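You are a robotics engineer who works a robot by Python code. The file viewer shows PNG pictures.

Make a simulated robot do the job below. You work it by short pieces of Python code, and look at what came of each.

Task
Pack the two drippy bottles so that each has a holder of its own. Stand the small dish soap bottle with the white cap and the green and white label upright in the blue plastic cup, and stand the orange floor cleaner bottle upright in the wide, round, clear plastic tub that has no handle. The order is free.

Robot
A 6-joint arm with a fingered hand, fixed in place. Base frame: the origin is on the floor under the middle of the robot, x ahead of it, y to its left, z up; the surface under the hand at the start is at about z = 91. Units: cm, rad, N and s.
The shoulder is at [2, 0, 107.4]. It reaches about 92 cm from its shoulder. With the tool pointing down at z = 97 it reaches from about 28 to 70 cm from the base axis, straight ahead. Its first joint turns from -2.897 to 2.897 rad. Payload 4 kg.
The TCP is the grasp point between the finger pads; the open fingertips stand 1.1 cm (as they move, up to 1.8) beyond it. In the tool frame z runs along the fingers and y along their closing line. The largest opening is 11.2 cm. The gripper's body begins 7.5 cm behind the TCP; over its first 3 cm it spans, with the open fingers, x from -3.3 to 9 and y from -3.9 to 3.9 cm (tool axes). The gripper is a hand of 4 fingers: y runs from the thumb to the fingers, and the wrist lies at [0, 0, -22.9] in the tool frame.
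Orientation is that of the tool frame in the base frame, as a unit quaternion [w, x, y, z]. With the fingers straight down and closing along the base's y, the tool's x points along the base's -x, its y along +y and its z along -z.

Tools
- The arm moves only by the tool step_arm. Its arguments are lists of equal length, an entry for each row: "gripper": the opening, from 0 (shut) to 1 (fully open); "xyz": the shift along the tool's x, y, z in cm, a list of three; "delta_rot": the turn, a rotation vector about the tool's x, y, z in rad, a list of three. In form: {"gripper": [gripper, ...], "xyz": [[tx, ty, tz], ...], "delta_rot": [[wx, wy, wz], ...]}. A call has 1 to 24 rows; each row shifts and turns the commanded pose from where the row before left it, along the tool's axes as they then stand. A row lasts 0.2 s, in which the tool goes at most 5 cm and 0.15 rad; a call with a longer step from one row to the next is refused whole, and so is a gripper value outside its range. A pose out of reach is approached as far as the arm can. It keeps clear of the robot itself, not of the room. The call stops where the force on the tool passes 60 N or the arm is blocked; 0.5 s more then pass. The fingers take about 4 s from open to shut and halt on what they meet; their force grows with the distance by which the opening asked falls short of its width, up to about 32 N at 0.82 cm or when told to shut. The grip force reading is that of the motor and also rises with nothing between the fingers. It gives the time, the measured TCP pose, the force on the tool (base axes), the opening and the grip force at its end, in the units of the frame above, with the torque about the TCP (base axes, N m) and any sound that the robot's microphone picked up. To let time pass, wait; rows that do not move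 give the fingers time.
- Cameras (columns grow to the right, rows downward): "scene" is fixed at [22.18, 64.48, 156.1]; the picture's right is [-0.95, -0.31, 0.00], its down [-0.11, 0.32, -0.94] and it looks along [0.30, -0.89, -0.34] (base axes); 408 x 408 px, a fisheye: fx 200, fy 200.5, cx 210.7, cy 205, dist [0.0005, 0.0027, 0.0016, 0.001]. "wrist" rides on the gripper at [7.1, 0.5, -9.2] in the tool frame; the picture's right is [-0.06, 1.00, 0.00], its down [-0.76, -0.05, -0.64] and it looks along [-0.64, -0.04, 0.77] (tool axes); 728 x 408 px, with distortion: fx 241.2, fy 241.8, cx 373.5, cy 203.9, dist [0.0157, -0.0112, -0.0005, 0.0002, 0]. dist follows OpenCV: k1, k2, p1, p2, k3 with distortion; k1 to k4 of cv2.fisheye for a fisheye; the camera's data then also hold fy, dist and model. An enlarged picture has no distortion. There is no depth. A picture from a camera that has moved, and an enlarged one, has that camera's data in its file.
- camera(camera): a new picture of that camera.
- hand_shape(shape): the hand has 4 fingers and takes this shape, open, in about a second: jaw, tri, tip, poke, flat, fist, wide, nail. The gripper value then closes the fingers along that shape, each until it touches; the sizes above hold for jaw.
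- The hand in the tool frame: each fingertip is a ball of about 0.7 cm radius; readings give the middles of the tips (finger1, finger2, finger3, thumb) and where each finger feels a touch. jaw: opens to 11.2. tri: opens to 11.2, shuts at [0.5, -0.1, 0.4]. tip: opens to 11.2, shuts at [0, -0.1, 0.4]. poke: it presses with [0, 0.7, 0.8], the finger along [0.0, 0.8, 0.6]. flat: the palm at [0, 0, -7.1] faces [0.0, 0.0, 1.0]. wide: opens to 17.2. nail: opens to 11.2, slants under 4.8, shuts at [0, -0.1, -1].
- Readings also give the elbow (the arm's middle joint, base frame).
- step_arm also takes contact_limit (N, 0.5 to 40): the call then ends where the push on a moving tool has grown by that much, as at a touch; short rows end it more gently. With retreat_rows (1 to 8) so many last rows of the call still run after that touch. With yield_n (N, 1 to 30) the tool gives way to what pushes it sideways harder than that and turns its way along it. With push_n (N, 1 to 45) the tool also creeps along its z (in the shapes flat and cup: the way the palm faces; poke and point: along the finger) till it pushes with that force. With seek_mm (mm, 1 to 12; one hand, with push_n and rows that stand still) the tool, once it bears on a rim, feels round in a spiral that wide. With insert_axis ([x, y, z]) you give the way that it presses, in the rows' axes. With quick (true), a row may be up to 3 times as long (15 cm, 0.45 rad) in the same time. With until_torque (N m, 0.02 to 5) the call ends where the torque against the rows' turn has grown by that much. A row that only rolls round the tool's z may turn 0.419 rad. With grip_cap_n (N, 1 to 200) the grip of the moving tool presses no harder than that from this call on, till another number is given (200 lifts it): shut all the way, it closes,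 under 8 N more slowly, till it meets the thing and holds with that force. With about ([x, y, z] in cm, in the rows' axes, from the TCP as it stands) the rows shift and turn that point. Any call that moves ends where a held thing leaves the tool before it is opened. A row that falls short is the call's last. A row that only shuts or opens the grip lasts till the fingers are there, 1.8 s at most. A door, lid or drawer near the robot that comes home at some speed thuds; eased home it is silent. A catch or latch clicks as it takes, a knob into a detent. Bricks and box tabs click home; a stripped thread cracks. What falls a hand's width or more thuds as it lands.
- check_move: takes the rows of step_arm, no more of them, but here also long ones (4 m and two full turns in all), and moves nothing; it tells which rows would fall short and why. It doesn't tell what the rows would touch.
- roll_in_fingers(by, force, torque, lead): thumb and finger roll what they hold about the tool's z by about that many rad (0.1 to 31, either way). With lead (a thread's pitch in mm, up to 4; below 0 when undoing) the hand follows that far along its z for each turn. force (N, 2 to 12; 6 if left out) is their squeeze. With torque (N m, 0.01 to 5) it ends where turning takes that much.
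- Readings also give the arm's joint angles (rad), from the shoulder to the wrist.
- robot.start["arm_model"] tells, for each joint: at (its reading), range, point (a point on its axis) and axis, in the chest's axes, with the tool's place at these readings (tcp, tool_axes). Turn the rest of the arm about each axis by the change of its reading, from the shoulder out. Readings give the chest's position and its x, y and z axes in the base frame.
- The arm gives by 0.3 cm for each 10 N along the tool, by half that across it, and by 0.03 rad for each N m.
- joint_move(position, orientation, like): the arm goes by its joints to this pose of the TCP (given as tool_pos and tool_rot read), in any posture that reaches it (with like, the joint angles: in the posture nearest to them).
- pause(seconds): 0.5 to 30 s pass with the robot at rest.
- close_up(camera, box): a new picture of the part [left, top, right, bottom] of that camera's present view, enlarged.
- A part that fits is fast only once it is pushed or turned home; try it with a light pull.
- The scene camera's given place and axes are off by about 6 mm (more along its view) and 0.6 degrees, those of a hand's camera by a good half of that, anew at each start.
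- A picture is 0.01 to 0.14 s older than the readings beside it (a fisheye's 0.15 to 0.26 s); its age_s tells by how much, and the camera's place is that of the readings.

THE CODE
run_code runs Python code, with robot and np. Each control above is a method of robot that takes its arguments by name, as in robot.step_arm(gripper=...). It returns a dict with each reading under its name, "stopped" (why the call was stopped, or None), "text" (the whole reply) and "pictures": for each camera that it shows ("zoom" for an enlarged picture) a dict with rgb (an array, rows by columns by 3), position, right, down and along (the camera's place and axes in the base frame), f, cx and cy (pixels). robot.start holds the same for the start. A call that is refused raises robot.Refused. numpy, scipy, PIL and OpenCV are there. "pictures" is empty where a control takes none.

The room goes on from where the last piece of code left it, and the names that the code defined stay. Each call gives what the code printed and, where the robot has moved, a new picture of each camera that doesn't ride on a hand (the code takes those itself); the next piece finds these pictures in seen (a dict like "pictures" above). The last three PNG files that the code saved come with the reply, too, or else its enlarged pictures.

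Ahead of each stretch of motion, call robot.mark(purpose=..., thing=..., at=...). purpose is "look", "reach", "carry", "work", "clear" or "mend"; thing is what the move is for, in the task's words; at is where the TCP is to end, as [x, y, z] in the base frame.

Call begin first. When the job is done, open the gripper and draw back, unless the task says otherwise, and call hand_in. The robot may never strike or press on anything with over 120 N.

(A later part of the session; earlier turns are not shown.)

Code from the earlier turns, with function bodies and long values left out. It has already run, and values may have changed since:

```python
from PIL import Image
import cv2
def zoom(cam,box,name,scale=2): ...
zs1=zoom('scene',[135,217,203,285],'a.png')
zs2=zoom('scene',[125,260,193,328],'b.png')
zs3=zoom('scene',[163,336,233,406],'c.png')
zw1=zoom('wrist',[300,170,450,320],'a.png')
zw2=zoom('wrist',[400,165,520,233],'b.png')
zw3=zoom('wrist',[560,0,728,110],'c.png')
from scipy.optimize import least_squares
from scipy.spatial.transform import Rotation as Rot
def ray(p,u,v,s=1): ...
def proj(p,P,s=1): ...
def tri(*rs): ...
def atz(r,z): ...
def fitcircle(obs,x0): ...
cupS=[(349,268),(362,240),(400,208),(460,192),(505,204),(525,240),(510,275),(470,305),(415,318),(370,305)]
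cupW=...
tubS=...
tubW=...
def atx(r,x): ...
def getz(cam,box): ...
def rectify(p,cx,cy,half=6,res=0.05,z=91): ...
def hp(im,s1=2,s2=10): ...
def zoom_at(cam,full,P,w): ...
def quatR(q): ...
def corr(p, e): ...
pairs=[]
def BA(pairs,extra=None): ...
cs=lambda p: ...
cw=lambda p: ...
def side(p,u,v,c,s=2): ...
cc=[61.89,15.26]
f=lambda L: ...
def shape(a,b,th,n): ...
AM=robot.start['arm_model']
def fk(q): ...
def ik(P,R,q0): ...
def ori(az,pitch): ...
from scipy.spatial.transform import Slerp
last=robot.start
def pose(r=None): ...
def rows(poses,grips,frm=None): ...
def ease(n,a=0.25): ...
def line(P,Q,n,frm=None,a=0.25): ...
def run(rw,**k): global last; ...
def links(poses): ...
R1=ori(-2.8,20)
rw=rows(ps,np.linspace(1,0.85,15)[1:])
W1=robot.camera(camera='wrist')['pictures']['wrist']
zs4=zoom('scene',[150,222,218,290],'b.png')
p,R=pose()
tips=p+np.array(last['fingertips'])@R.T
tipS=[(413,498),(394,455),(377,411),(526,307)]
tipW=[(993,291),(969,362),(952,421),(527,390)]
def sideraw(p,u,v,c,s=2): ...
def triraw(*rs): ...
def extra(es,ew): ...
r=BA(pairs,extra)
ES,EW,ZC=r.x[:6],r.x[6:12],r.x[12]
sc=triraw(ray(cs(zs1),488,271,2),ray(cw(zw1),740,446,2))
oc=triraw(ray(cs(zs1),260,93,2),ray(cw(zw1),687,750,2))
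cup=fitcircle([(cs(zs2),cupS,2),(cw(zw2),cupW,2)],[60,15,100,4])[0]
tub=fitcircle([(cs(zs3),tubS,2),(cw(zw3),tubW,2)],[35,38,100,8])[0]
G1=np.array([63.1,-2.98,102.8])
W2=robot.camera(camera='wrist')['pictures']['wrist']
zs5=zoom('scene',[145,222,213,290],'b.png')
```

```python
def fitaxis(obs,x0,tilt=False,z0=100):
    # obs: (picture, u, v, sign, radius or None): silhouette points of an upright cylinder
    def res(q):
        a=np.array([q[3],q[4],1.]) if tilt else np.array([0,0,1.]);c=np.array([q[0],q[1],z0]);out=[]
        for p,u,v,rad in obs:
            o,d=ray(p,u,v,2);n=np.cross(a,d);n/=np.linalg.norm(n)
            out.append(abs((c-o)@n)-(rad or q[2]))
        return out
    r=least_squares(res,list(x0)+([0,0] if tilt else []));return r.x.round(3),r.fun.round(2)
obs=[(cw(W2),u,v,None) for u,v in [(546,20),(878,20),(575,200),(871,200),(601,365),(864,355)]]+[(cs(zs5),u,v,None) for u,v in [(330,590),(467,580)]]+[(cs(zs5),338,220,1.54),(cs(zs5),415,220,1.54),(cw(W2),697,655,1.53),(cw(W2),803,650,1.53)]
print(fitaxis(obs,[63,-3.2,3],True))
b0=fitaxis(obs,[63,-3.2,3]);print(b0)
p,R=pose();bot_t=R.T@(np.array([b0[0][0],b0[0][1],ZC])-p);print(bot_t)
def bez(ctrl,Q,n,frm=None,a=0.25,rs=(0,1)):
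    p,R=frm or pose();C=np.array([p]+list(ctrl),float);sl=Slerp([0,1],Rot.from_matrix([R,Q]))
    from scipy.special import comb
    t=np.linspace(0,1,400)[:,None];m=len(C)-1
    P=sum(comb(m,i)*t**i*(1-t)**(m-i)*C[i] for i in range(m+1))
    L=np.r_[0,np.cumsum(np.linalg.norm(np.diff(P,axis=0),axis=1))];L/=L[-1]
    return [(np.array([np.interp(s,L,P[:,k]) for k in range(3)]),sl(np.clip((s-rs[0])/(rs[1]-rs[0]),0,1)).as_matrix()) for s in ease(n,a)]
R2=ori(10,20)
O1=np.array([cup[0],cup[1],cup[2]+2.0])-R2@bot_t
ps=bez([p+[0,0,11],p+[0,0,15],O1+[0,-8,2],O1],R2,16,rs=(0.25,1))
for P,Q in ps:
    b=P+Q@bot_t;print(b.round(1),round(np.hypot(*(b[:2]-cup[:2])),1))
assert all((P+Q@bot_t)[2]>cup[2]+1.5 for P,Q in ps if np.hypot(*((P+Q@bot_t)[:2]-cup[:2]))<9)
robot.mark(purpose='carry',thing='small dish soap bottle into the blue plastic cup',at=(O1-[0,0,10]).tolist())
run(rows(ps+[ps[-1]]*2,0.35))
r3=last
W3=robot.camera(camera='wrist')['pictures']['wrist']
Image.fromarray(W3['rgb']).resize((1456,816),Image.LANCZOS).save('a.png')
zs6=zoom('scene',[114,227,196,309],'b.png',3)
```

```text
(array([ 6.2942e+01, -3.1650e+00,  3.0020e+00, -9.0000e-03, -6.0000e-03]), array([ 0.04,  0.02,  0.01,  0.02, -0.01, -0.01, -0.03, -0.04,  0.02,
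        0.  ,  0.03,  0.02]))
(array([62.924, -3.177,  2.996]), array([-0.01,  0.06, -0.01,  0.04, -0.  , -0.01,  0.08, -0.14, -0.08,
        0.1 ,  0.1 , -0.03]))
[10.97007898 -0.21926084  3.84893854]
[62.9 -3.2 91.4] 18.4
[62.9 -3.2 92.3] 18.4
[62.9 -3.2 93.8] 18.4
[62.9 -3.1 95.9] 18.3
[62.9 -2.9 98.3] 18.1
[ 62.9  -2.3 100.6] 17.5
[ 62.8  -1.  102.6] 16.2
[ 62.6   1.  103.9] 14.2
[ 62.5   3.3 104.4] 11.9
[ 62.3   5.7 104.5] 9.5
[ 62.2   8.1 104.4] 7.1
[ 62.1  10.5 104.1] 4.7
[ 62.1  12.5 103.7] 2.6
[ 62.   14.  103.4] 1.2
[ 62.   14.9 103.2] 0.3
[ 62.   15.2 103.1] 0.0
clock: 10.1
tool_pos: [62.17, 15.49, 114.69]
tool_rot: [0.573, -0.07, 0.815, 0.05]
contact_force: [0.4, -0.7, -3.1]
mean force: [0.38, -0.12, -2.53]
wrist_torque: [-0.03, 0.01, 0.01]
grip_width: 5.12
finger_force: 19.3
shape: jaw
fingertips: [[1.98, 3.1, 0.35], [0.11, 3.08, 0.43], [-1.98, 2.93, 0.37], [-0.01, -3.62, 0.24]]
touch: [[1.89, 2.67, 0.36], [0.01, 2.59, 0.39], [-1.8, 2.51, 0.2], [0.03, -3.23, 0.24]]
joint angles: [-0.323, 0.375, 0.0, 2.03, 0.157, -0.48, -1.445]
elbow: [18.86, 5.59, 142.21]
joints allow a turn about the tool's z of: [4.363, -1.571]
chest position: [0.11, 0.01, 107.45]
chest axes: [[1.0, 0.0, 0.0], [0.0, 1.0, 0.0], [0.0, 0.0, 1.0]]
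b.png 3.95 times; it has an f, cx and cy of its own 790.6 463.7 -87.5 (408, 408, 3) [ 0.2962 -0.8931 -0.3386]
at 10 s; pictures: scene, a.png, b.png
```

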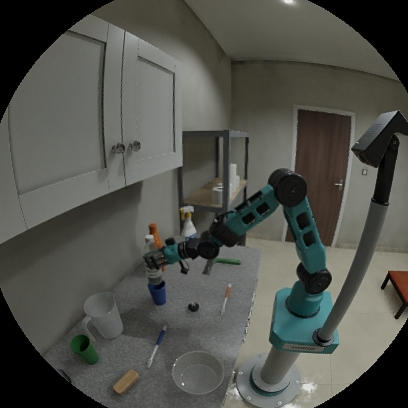

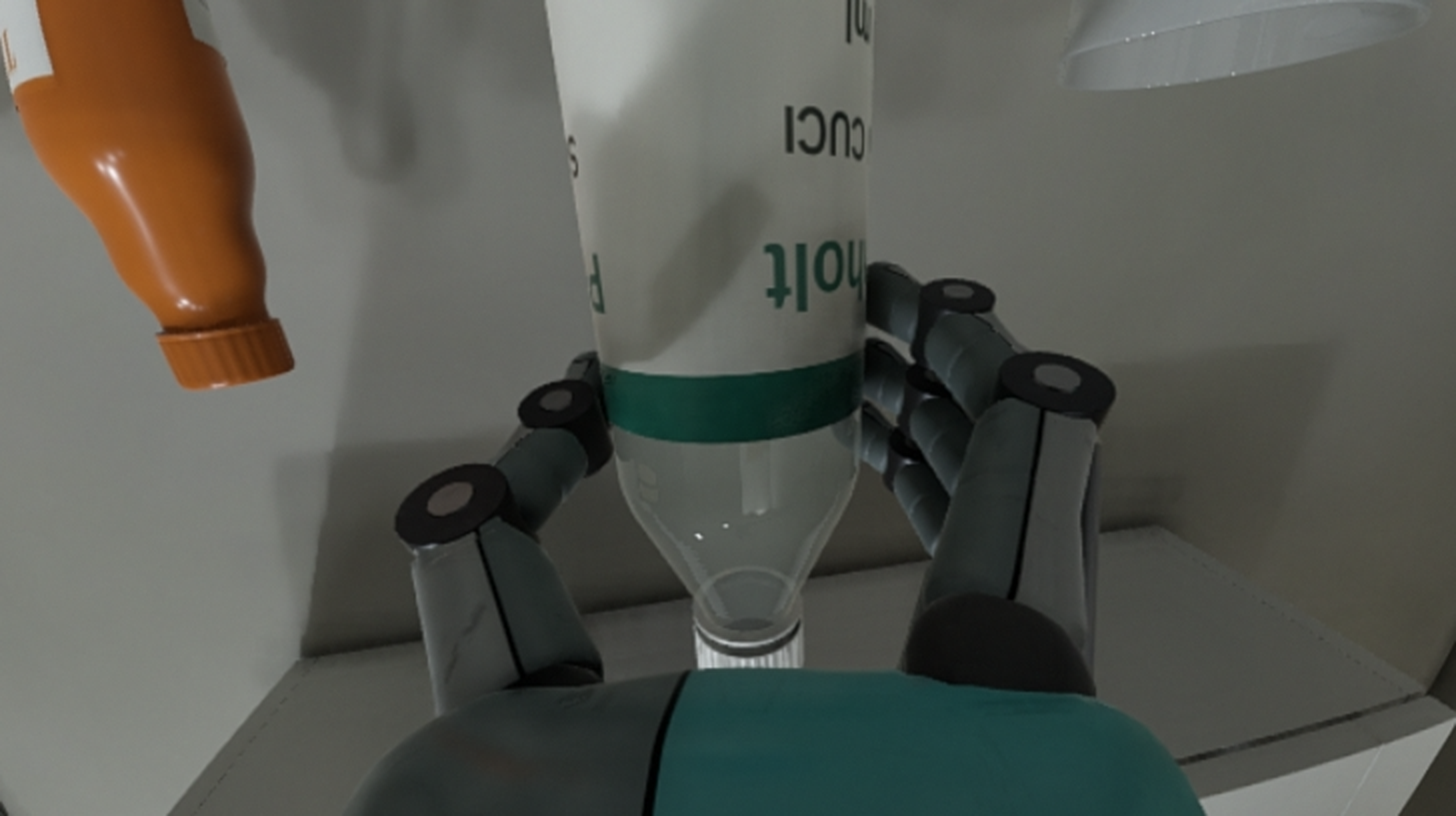

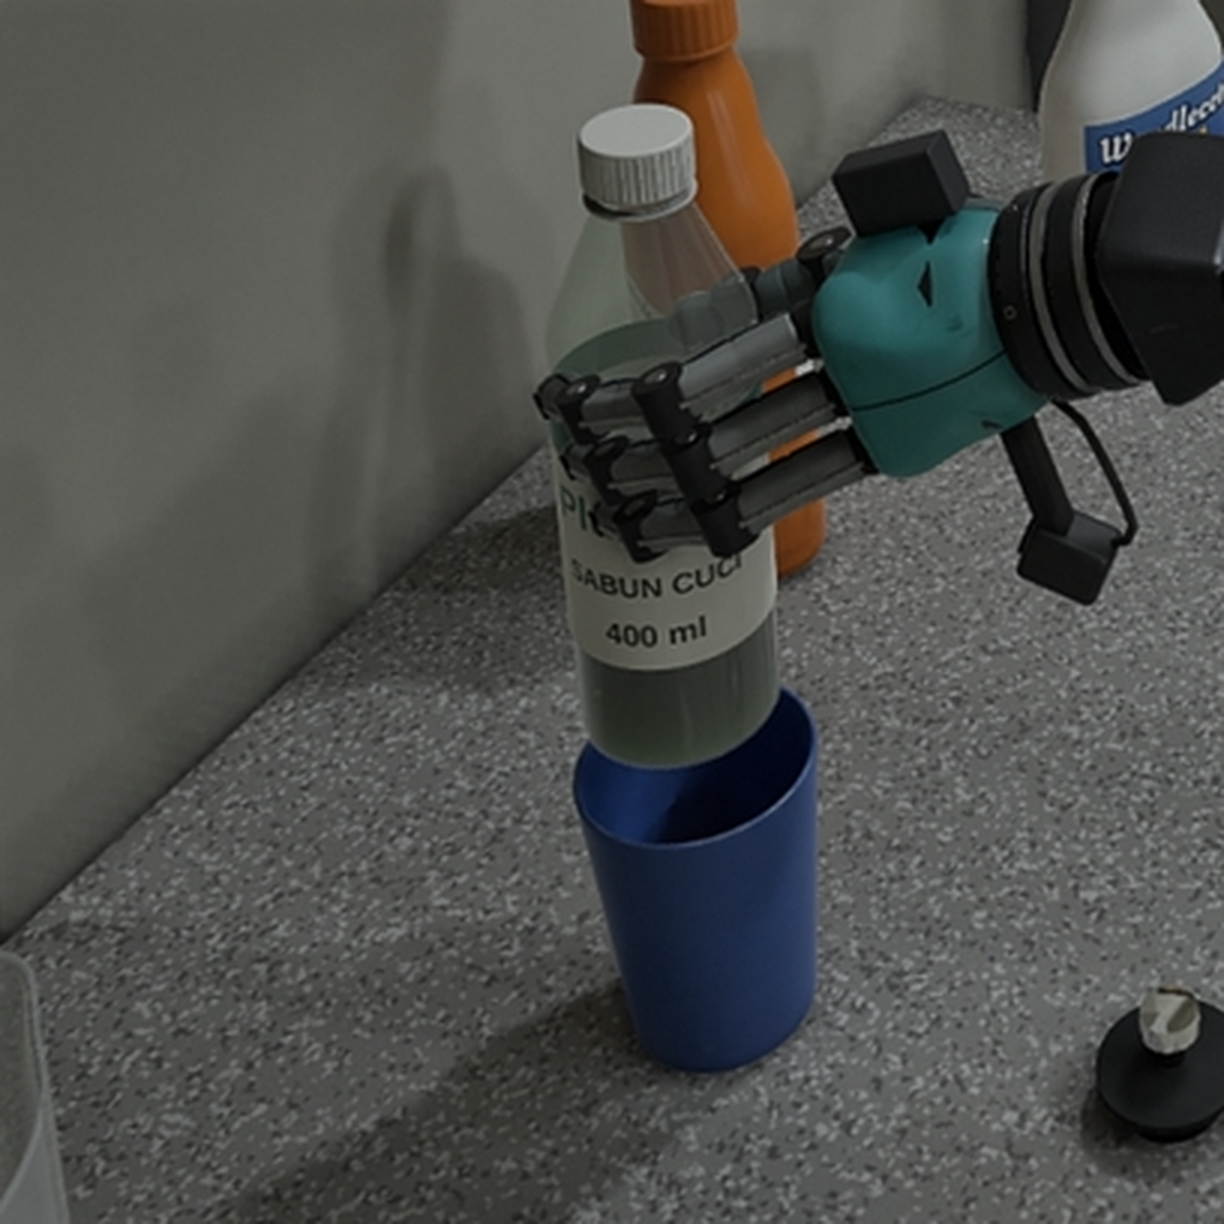

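```python
t32=lambda u,v:((u+.5)*2/3-.5,(v+.5)*2/3-.5)
obs=[(cw(W3),u,v,None) for u,v in [(547,20),(874,20),(575,200),(869,200),(601,365),(863,355)]]+[(cs(zs6),*t32(u,v),None) for u,v in [(580,700),(780,680),(569,600),(776,590),(546,345)]]+[(cs(zs6),*t32(578,140),1.54),(cs(zs6),*t32(693,130),1.54),(cw(W3),697,655,1.53),(cw(W3),804,650,1.53)]
b=fitaxis(obs,[62,15.2,3],True,103);print(b)
print('cup here',fitcircle([(cs(zs6),[(573,780),(582,820),(610,842),(655,849),(715,838),(770,813),(808,775),(818,735),(805,702)],3),(cw(zw2),cupW,2)],[60,15,100,4]))
print(cup)
# orange label edges
print('label corner',tri(ray(cs(zs1),355,345,2),ray(cw(zw1),720,452,2),ray(cw(W3),53,73,2),ray(cw(W1),739,300,2)))
```

```text
(array([ 6.2297e+01,  1.5181e+01,  2.9690e+00, -3.2000e-02, -1.4000e-02]), array([ 0.03,  0.02,  0.01,  0.02, -0.01, -0.02, -0.01, -0.03,  0.02,
        0.02, -0.05,  0.02, -0.01,  0.  ,  0.  ]))
cup here (array([ 62.07,  15.18, 101.08,   3.69]), array([-0.03,  0.06,  0.1 ,  0.01, -0.09,  0.  ,  0.08,  0.05,  0.04,
        0.01, -0.02, -0.06,  0.  , -0.01, -0.01, -0.05, -0.04, -0.01,
        0.02,  0.01, -0.01, -0.03, -0.02]))
[ 62.04  15.18 101.09   3.66]
label corner (array([ 70.65,  -4.26, 105.32]), [0.11, 0.05, 0.15, 0.18])
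at 10 s; pictures: none, as the robot has not moved
```

```python
p,R=pose();R2b=ori(10,21.3)
ps=[(p+[0,0,-0.5],ori(10,20.7))]+[(p+[0,0,-0.5*i],R2b) for i in range(2,23)]
run(rows(ps,0.35),contact_limit=3.5)
W4=robot.camera(camera='wrist')['pictures']['wrist']
Image.fromarray(W4['rgb']).resize((1456,816),Image.LANCZOS).save('a.png')
zs7=zoom('scene',[114,227,196,309],'b.png',3)
```

```text
clock: 13.7
tool_pos: [62.29, 15.3, 108.13]
tool_rot: [0.562, -0.072, 0.822, 0.048]
contact_force: [0.4, 0.2, -1.2]
wrist_torque: [-0.01, 0.04, -0.01]
grip_width: 5.12
finger_force: 20.1
shape: jaw
fingertips: [[1.98, 3.1, 0.35], [0.11, 3.08, 0.43], [-1.98, 2.93, 0.37], [-0.01, -3.62, 0.24]]
touch: [[1.93, 2.56, 0.35], [-0.06, 2.6, 0.5], [-1.78, 2.41, 0.18], [-0.05, -3.18, 0.28]]
joint angles: [-0.323, 0.496, 0.0, 2.084, 0.173, -0.627, -1.417]
elbow: [22.51, 6.89, 139.86]
joints allow a turn about the tool's z of: [4.363, -1.571]
chest position: [0.11, 0.01, 107.45]
chest axes: [[1.0, 0.0, 0.0], [0.0, 1.0, 0.0], [0.0, 0.0, 1.0]]
stopped in row 15: the force on the tool changed by as much as was asked; the commanded pose now lies on the row's line, as far along as the tool got
b.png 3.95 times; it has an f, cx and cy of its own 790.6 463.7 -87.5 (408, 408, 3) [ 0.2962 -0.8931 -0.3386]
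at 14 s; pictures: scene, a.png, b.png
```

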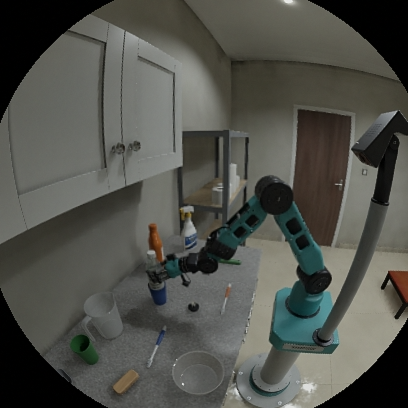

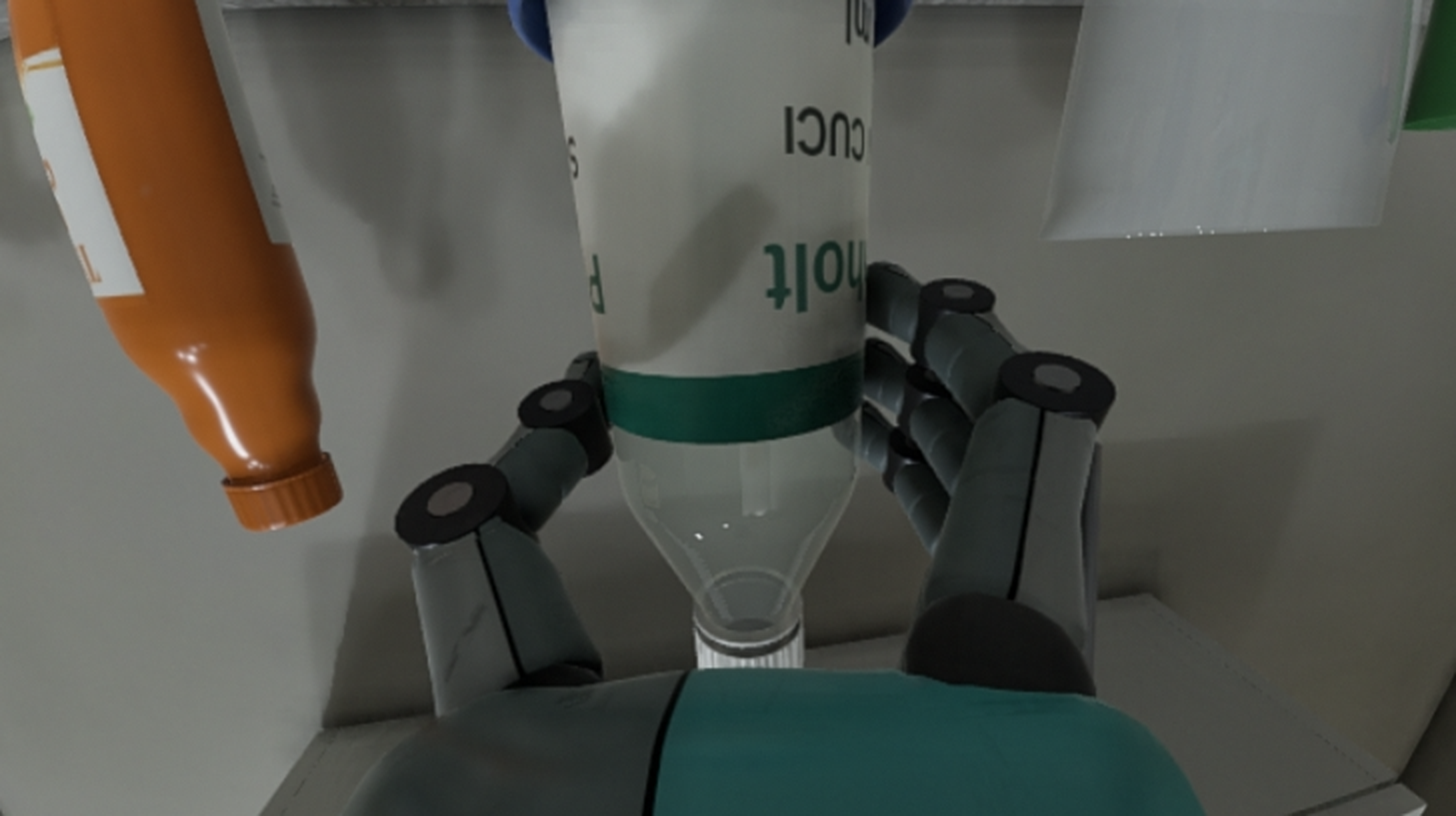

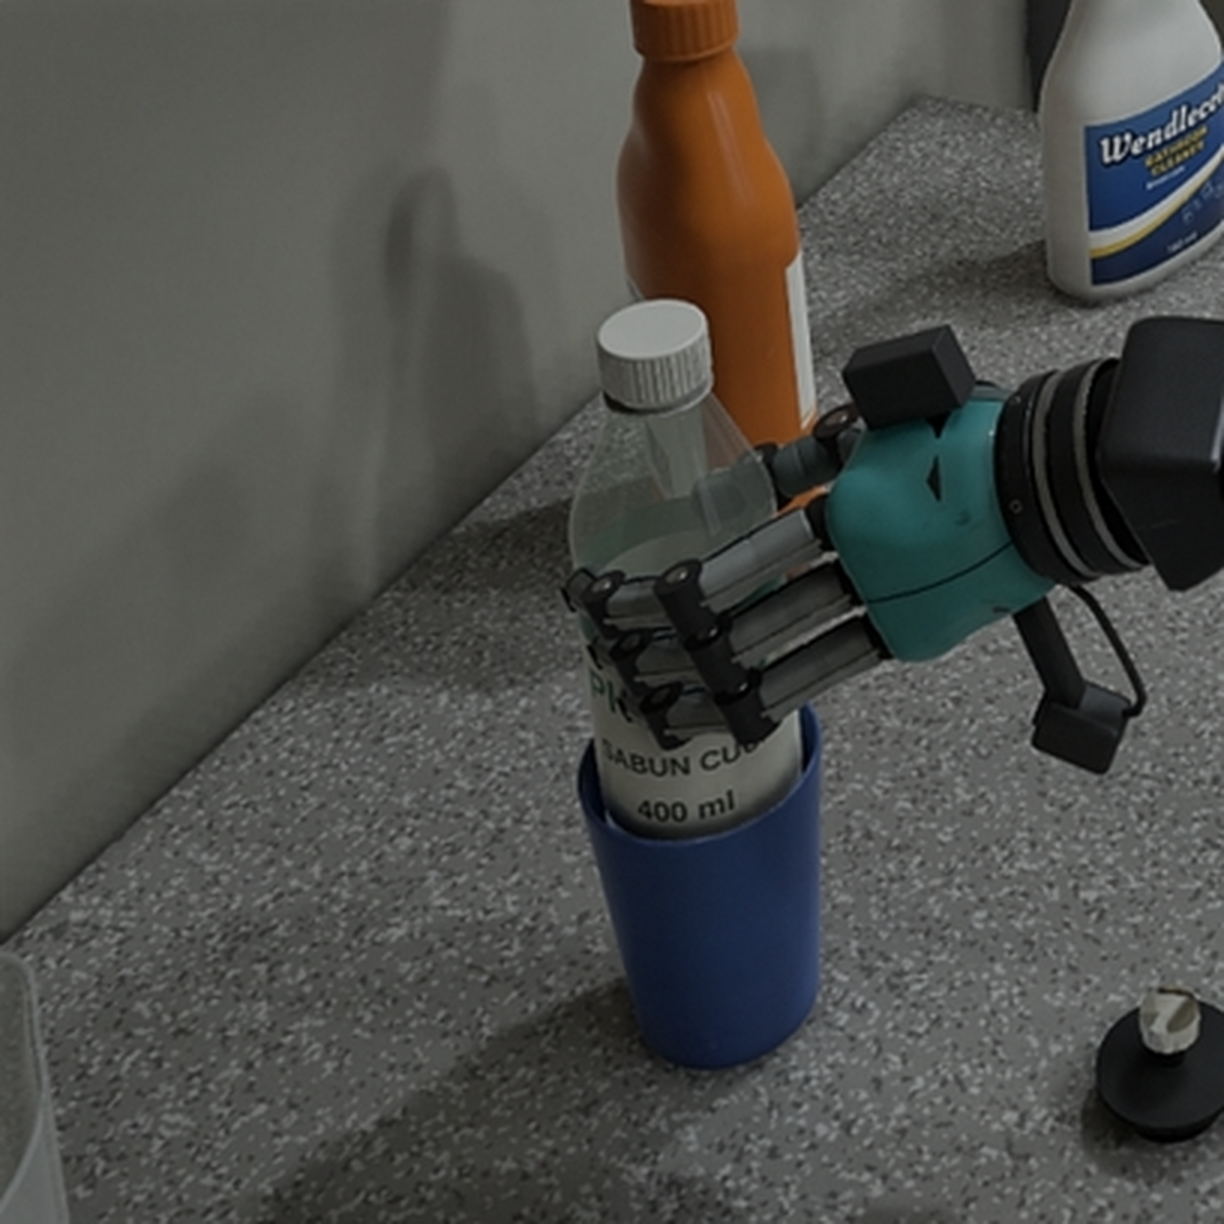

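```python
p,R=pose()
ps=[(p+[0,0,-0.15*i],R) for i in range(1,17)]
run(rows(ps,0.35),contact_limit=8)
W5=robot.camera(camera='wrist')['pictures']['wrist']
Image.fromarray(W5['rgb']).resize((1456,816),Image.LANCZOS).save('a.png')
zs8=zoom('scene',[114,227,196,309],'b.png',3)
zs9=zoom('scene',[165,205,275,315],'c.png',3)
r5=last
```

```text
clock: 15.1
tool_pos: [62.27, 15.3, 108.1]
tool_rot: [0.562, -0.072, 0.822, 0.048]
contact_force: [0.7, 0.0, 2.1]
wrist_torque: [0.02, 0.02, -0.03]
grip_width: 5.12
finger_force: 20.0
shape: jaw
fingertips: [[1.98, 3.1, 0.35], [0.11, 3.08, 0.43], [-1.98, 2.93, 0.37], [-0.01, -3.62, 0.24]]
touch: [[1.94, 2.56, 0.37], [0.0, 2.64, 0.46], [-1.81, 2.52, 0.2], [-0.01, -3.25, 0.31]]
joint angles: [-0.323, 0.496, 0.0, 2.084, 0.173, -0.628, -1.417]
elbow: [22.45, 6.84, 139.6]
joints allow a turn about the tool's z of: [4.363, -1.571]
chest position: [0.11, 0.01, 107.45]
chest axes: [[1.0, 0.0, 0.0], [0.0, 1.0, 0.0], [0.0, 0.0, 1.0]]
stopped in row 5: the force on the tool changed by as much as was asked; the commanded pose now lies on the row's line, as far along as the tool got
b.png 3.95 times; it has an f, cx and cy of its own 790.6 463.7 -87.5 (408, 408, 3) [ 0.2962 -0.8931 -0.3386]
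c.png 3.21 times; it has an f, cx and cy of its own 641.2 167.6 -0.2 (408, 408, 3) [ 0.2962 -0.8931 -0.3386]
at 15 s; pictures: scene, a.png, b.png, c.png
```

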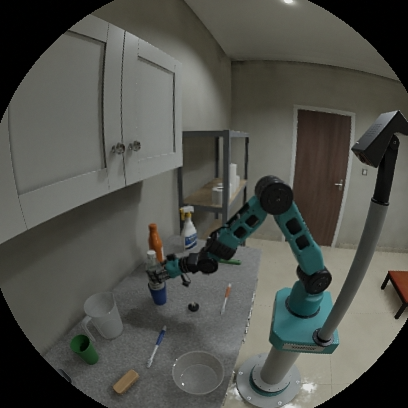

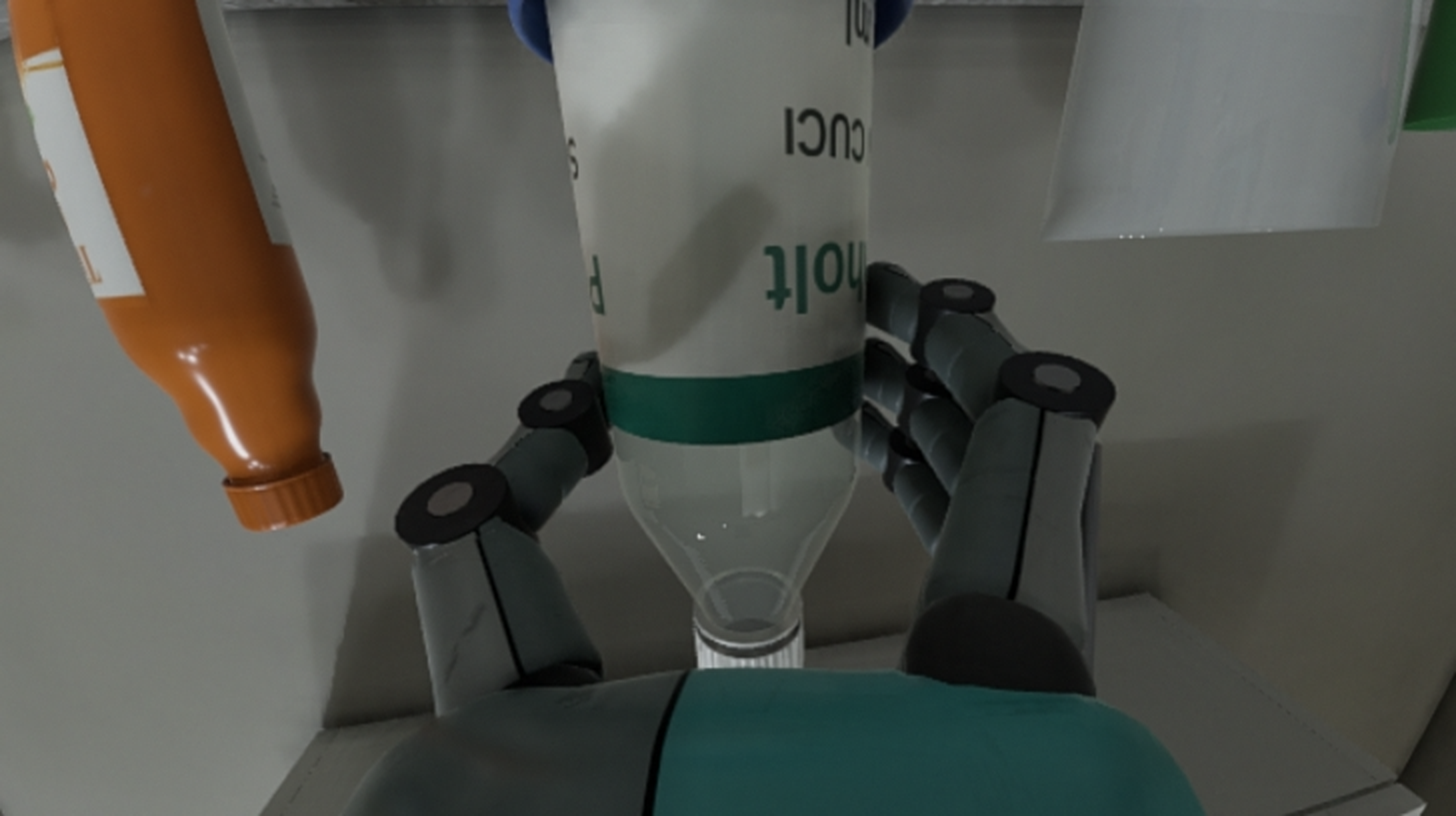

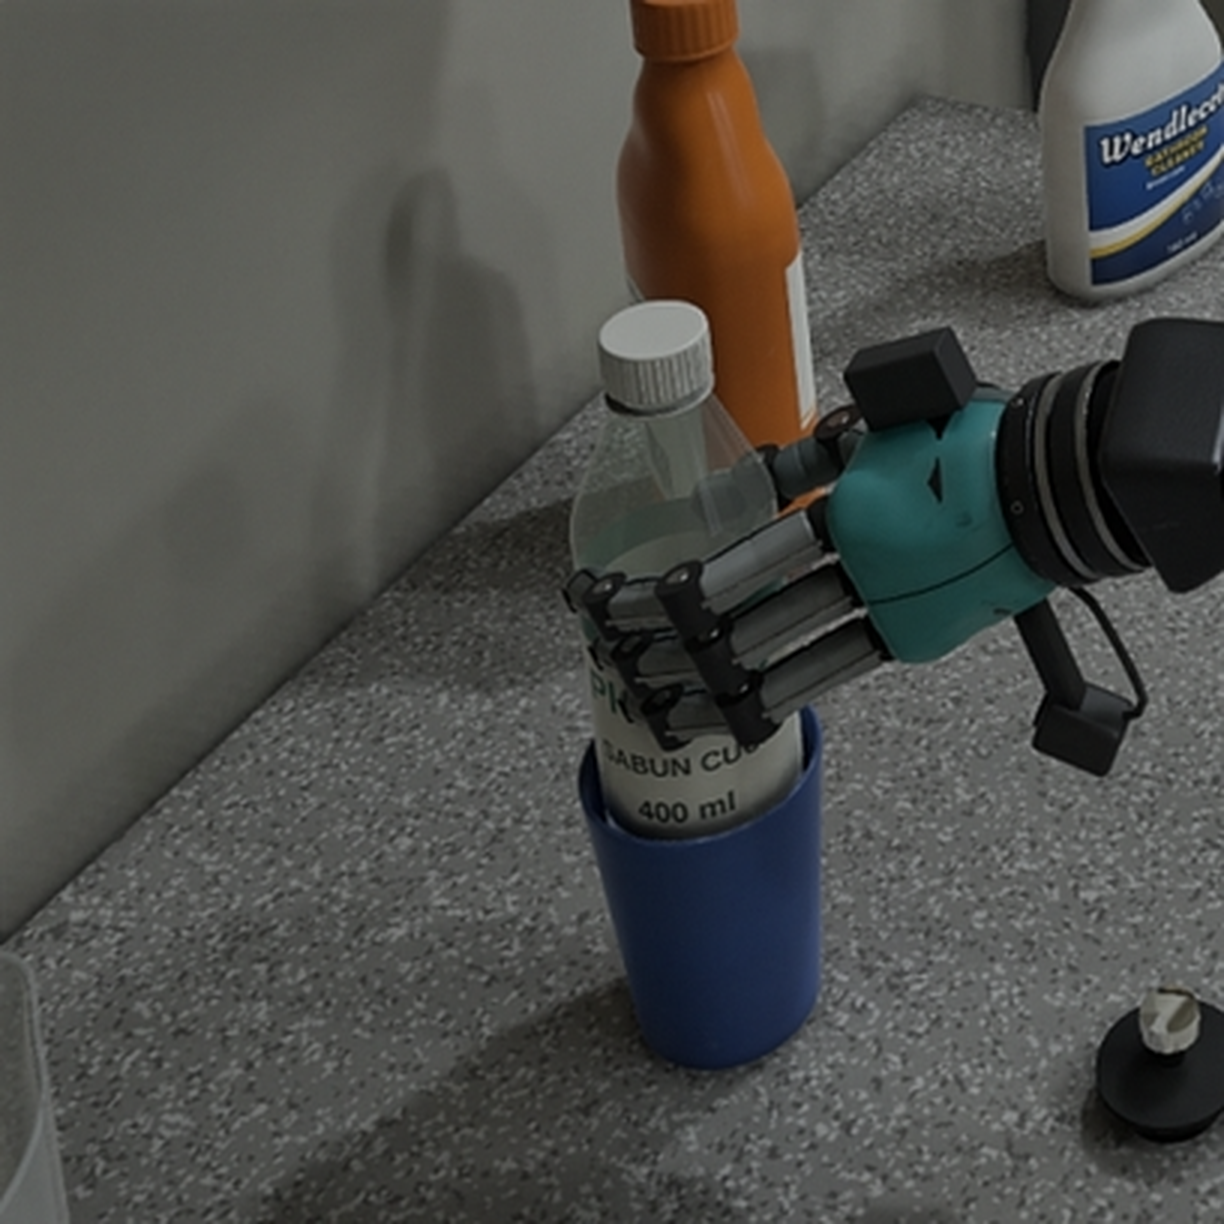

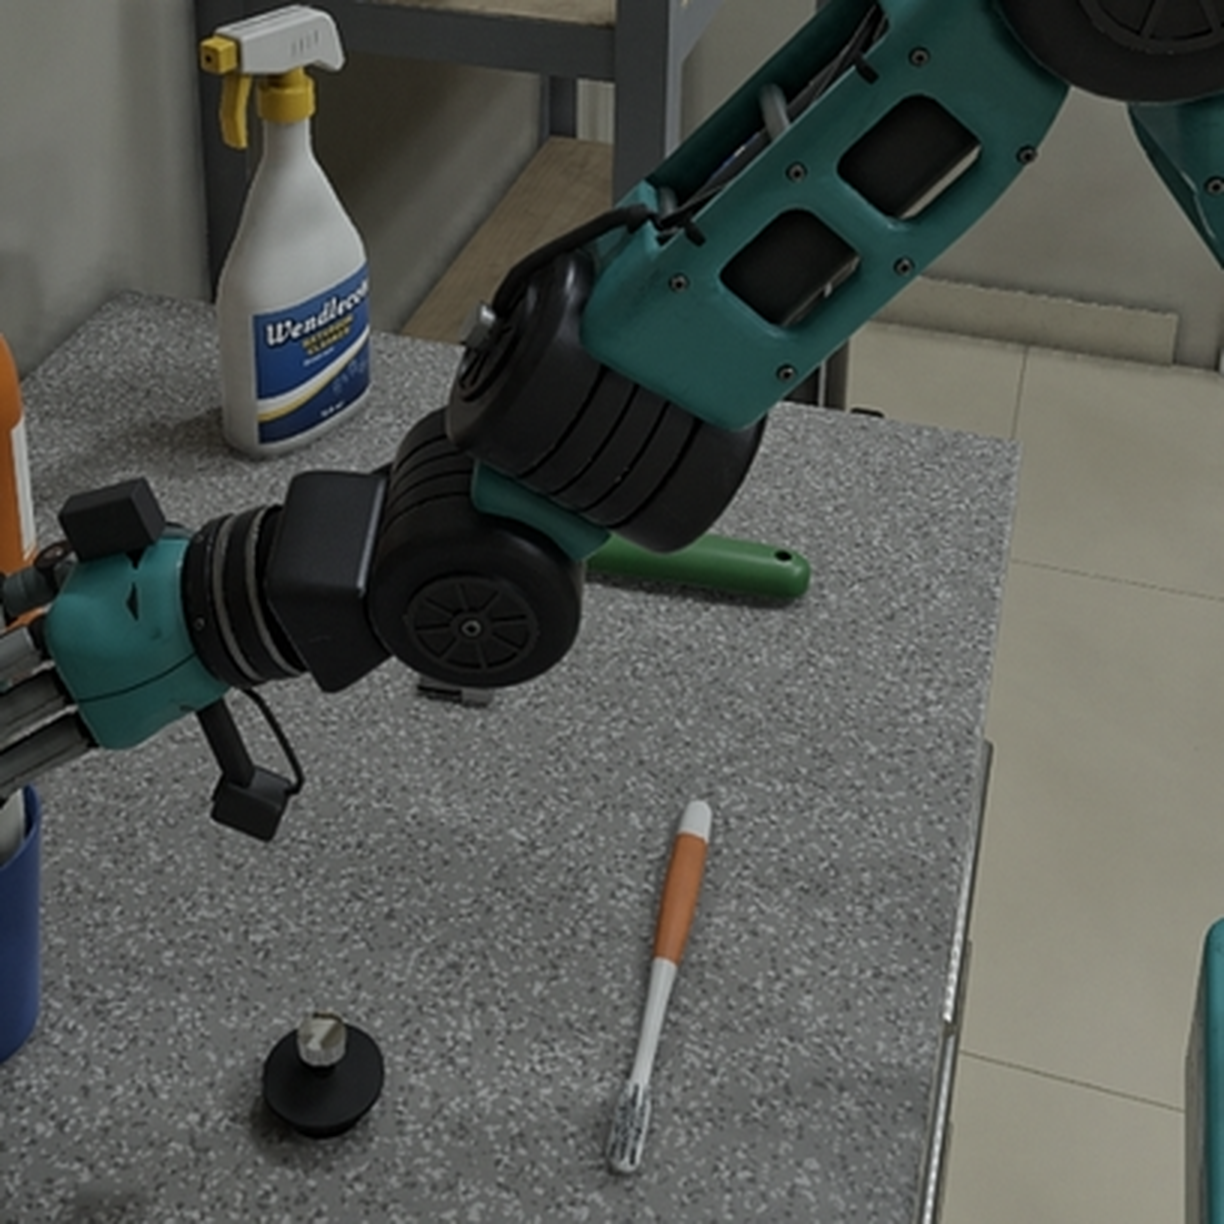

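```python
print('front corner',tri(ray(cs(zs1),355,345,2),ray(cw(zw1),720,452,2),ray(cw(W4),143,294,2)))
print('back corner',tri(ray(cs(zs1),270,398,2),ray(cw(W4),289,243,2)))
print('W4',f([side(cw(W4),u,v,oc) for u,v in [(12,30),(50,170),(94,296),(222,10),(255,125),(289,243),(314,320),(125,350),(175,400),(222,485),(336,470)]]))
print('W1',f([side(cw(W1),u,v,oc) for u,v in [(628,40),(643,180),(657,296)]]))
print('W0',f([side(cw(zw1),u,v,oc) for u,v in [(620,325),(610,420),(601,540),(783,480),(783,510)]]))
print('S',f([side(cs(zs1),u,v,oc) for u,v in [(210,350),(370,345),(222,460),(381,470)]]))
silobs=[(cw(W4),u,v) for u,v in [(12,30),(50,170),(94,296),(222,10),(255,125),(289,243)]]+[(cw(W1),u,v) for u,v in [(643,180),(657,296)]]+[(cw(zw1),u,v) for u,v in [(610,420),(601,540),(783,480),(783,510)]]+[(cs(zs1),u,v) for u,v in [(210,350),(370,345),(222,460),(381,470)]]
# the label's upper edge is a level line on the bottle's face
edge=np.array([atz(ray(cw(zw1),u,v,2),105.3)[:2] for u,v in [(602,535),(612,517),(630,499),(655,479),(680,464),(697,457)]])
edge2=np.array([atz(ray(cs(zs1),u,v,2),105.3)[:2] for u,v in [(355,345),(367,332)]])
print(edge.round(2),edge2.round(2))
for n in (2.3,2.6,3,3.5):
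    def res(q):
        P=shape(*q[:3],n)+q[3:5];out=[]
        for p_,u,v in silobs:
            o,d=ray(p_,u,v,2);h=d[:2]/np.linalg.norm(d[:2]);s=(P-o[:2])@np.array([-h[1],h[0]])
            out.append(s.min() if s.mean()>0 else s.max())
        for b in np.r_[edge,edge2]-q[3:5]:
            x=b@[np.cos(q[2]),np.sin(q[2])];y=b@[-np.sin(q[2]),np.cos(q[2])]
            out.append(np.linalg.norm(b)*(1-1/(abs(x/q[0])**n+abs(y/q[1])**n)**(1/n)))
        return out+list(2*(q[3:5]-oc[:2]))
    r=least_squares(res,[4.8,3.2,-0.7,*oc[:2]]);print(n,r.x.round(2),np.degrees(r.x[2]),r.cost)
# size of the wrist drums
_,_,pts=fk(np.array(r5['joint angles']))
def axes(q):
    R=np.eye(3);A=[]
    for i in range(7):
        ax=np.array(AM['axis'][i]);A.append(R@ax)
        if ax.any():R=R@Rot.from_rotvec(ax/np.linalg.norm(ax)*(q[i]-AM['at'][i])).as_matrix()
    return np.array(A)
A=axes(np.array(r5['joint angles']))
print('drum end',(triraw((pts[5],A[5]),ray(cs(zs9),471,628,3))-pts[5])@A[5])
def cyl(c,a,r,h,n=24,m=7):
    u=np.cross(a,[0.3,0.5,0.8]);u/=np.linalg.norm(u);v=np.cross(a,u);t=np.linspace(0,2*np.pi,n,endpoint=False)
    return np.array([c+a*s+r*(np.cos(x)*u+np.sin(x)*v) for s in np.linspace(-h,h,m) for x in t]+[c+a*h,c-a*h])
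def box(lo,hi,n=4):
    return np.stack(np.meshgrid(*[np.linspace(l,h,n) for l,h in zip(lo,hi)]),-1).reshape(-1,3)
HAND=np.r_[box([-3.3,-3.9,-19],[3.3,3.9,-7.1],5),box([-5.3,-1.6,-12],[-3.3,1.6,-8.8]),box([3,-1.5,-11.5],[9,2.5,-8]),box([-2.9,4.8,-4],[2.9,7,1.1]),box([-2.9,2,-7.5],[2.9,6,-4]),box([-1,-7.2,-4],[1,-4.8,1.1]),box([-1,-6,-7.5],[1,-2,-4])]
def cloud(q):
    p,R,pts=fk(q);A=axes(q);d=pts[3]-pts[4];L=np.linalg.norm(d)
    return np.r_[p+HAND@R.T,cyl(pts[5],A[5],3.9,5.2),cyl(pts[4],A[4],4.0,5.2),cyl((pts[3]+pts[4])/2,d/L,4.8,L/2)]
im=cv2.resize(zs9['rgb'],None,fx=3,fy=3)
for u,v in proj(cs(zs9),cloud(np.array(r5['joint angles'])),3):cv2.circle(im,(int(u),int(v)),2,(255,255,0),-1)
Image.fromarray(im).save('a.png')
def dist_rev(C,c,prof):
    zz=np.linspace(prof[0][0],prof[-1][0],60);rr=np.interp(zz,*zip(*prof));rho=np.hypot(*(C[:,:2]-c[:2]).T)
    return np.min(np.hypot(np.maximum(rho[:,None]-rr,0),C[:,2:3]-zz))
soapprof=[(91,2.9),(101,3.7),(101.2,3.1),(110.6,3.1),(114,1.6),(116.7,1.6)]
for az in (-28,-32,-35,-39):
  for pi in (20,25,30):
    Q=ori(az,pi);G=np.array([oc[0],oc[1],103.5]);q=np.array(last['joint angles']);o=[]
    for back in (9,6,3,0):
        q,c=ik(G-back*Q[:,2],Q,q);o.append(round(dist_rev(cloud(q),cup,soapprof),1))
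    print(az,pi,f([o]))
```

```text
front corner (array([ 70.6 ,  -4.24, 105.37]), [0.07, 0.07, 0.1])
back corner (array([ 73.04,  -0.93, 104.06]), [0.29, 0.29])
W4 [(3.01, 96.2, -44.0), (2.99, 100.9, -44.0), (3.09, 105.4, -45.0), (-3.34, 94.8, -33.0), (-3.31, 99.0, -33.0), (-3.19, 103.7, -33.0), (-3.17, 107.2, -33.0), (2.89, 107.5, -44.0), (2.13, 109.8, -43.0), (1.85, 113.9, -42.0), (-2.1, 114.7, -35.0)]
W1 [(3.69, 92.2, -15.0), (3.78, 98.7, -15.0), (3.78, 105.1, -15.0)]
W0 [(3.92, 93.6, -9.0), (4.04, 100.0, -10.0), (4.0, 106.8, -10.0), (-4.21, 103.4, 0.0), (-4.15, 105.0, 0.0)]
S [(-3.35, 104.0, -51.0), (3.55, 102.9, -55.0), (-3.43, 98.3, -51.0), (3.5, 96.2, -55.0)]
[[ 76.23 -10.04]
 [ 74.9   -9.42]
 [ 73.63  -8.47]
 [ 72.28  -7.23]
 [ 71.3   -6.05]
 [ 70.87  -5.28]] [[70.68 -4.44]
 [70.75 -5.52]]
2.3 [ 5.23  3.13 -0.69 75.24 -5.85] -39.76501806191221 0.11172264674337683
2.6 [ 4.95  3.1  -0.7  75.23 -5.83] -39.901510197361915 0.08812588635760314
3 [ 4.7   3.06 -0.7  75.22 -5.82] -40.01785817293846 0.07449395530024404
3.5 [ 4.48  3.02 -0.7  75.21 -5.81] -40.14358878579915 0.07412018654109424
drum end 3.80820301131839
-28 20 [(5.0, 4.4, 3.4, 3.3)]
-28 25 [(5.2, 4.9, 4.2, 4.3)]
-28 30 [(5.5, 4.9, 4.5, 4.7)]
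-32 20 [(3.9, 2.8, 1.8, 1.9)]
-32 25 [(3.9, 3.3, 2.8, 3.0)]
-32 30 [(4.2, 3.2, 3.0, 3.3)]
-35 20 [(2.8, 1.5, 0.7, 0.8)]
-35 25 [(2.9, 2.1, 1.6, 1.9)]
-35 30 [(3.1, 2.0, 1.9, 2.2)]
-39 20 [(1.1, 0.1, 0.0, 0.0)]
-39 25 [(1.2, 0.5, 0.2, 0.5)]
-39 30 [(1.6, 0.5, 0.8, 0.9)]
at 15 s; pictures: a.png
```

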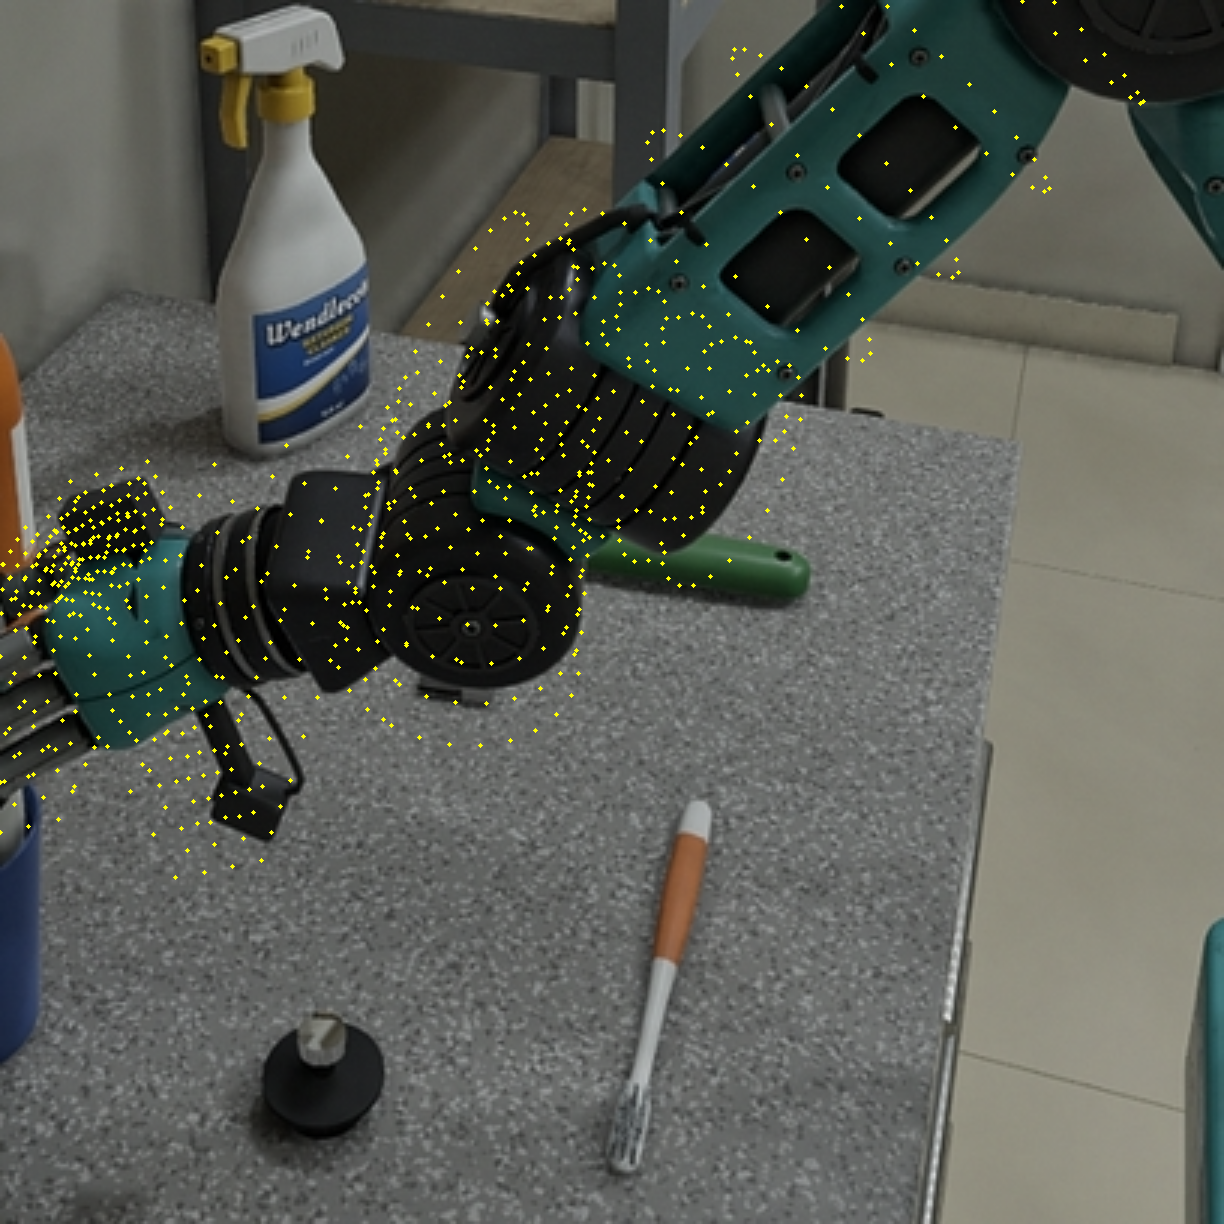

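```python
p,R=pose();h=np.array([np.cos(np.radians(10)),np.sin(np.radians(10)),0])
B1=p-5.5*h+[0,0,0.5]
robot.mark(purpose='clear',thing='small dish soap bottle',at=B1.tolist())
ps=[(p,R)]+line(B1,R,5)
run(rows(ps,[0.72,0.77,0.82,0.87,0.9,0.9]))
R3=ori(-33,27);G2=np.array([75.2,-5.82,104.0])-0.1*R3[:,2]+0.15*R3[:,1]
pre2=G2-8*R3[:,2]
p,R=pose()
ps=bez([p+[-6,-3,0.5],[52,2,110],[62,1,110],pre2],R3,14,rs=(0.05,1))
q=np.array(last['joint angles'])
for P,Q in ps:
    q,c=ik(P,Q,q);C=cloud(q);print(P.round(1),q.round(2),round(dist_rev(C,cup,soapprof),1),C[:,2].min().round(1))
W6=robot.camera(camera='wrist')['pictures']['wrist']
Image.fromarray(W6['rgb']).resize((1456,816),Image.LANCZOS).save('a.png')
zs10=zoom('scene',[114,227,196,309],'b.png',3)
```

```text
clock: 18.4
tool_pos: [56.53, 14.5, 108.49]
tool_rot: [0.562, -0.072, 0.822, 0.048]
contact_force: [-0.1, 0.0, 1.2]
wrist_torque: [0.0, -0.01, 0.02]
grip_width: 10.14
finger_force: 0.1
shape: jaw
fingertips: [[1.86, 5.68, 0.41], [0.02, 5.68, 0.51], [-1.94, 5.67, 0.51], [-0.04, -5.92, 0.35]]
joint angles: [-0.361, 0.394, 0.0, 2.274, 0.232, -0.707, -1.351]
elbow: [19.07, 6.57, 141.64]
joints allow a turn about the tool's z of: [4.363, -1.571]
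chest position: [0.11, 0.01, 107.45]
chest axes: [[1.0, 0.0, 0.0], [0.0, 1.0, 0.0], [0.0, 0.0, 1.0]]
[ 56.2  14.3 108.5] [-0.36  0.39 -0.    2.3   0.24 -0.72 -1.34] 3.2 103.0
[ 55.3  13.7 108.6] [-0.36  0.37 -0.    2.33  0.24 -0.73 -1.34] 3.5 103.1
[ 54.1  12.3 108.8] [-0.39  0.34  0.    2.37  0.34 -0.72 -1.24] 3.7 103.4
[ 53.3   9.9 109.1] [-0.39  0.32  0.    2.4   0.42 -0.69 -1.15] 3.8 103.8
[ 53.7   7.4 109.3] [-0.37  0.32  0.    2.39  0.46 -0.65 -1.11] 3.1 104.1
[ 55.    5.2 109.5] [-0.34  0.33 -0.    2.34  0.49 -0.6  -1.08] 2.5 104.4
[ 56.9   3.4 109.5] [-0.32  0.36  0.    2.27  0.53 -0.53 -1.06] 2.6 104.5
[ 59.1   2.1 109.4] [-0.31  0.41 -0.    2.18  0.56 -0.45 -1.04] 3.3 104.6
[ 61.4   1.  109.2] [-0.3   0.46  0.    2.07  0.61 -0.37 -1.02] 3.6 104.5
[6.380e+01 1.000e-01 1.089e+02] [-0.3   0.53  0.    1.95  0.65 -0.28 -1.01] 3.6 104.3
[ 66.2  -0.7 108.5] [-0.29  0.6  -0.    1.82  0.69 -0.19 -1.  ] 3.8 103.9
[ 67.9  -1.3 108.1] [-0.29  0.65 -0.    1.72  0.72 -0.13 -1.01] 4.2 103.6
[ 68.9  -1.6 107.8] [-0.29  0.69  0.    1.66  0.74 -0.09 -1.01] 3.7 103.4
[ 69.2  -1.8 107.7] [-0.29  0.7   0.    1.64  0.75 -0.07 -1.01] 3.6 103.3
b.png 3.95 times; it has an f, cx and cy of its own 790.6 463.7 -87.5 (408, 408, 3) [ 0.2962 -0.8931 -0.3386]
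at 18 s; pictures: scene, a.png, b.png
```

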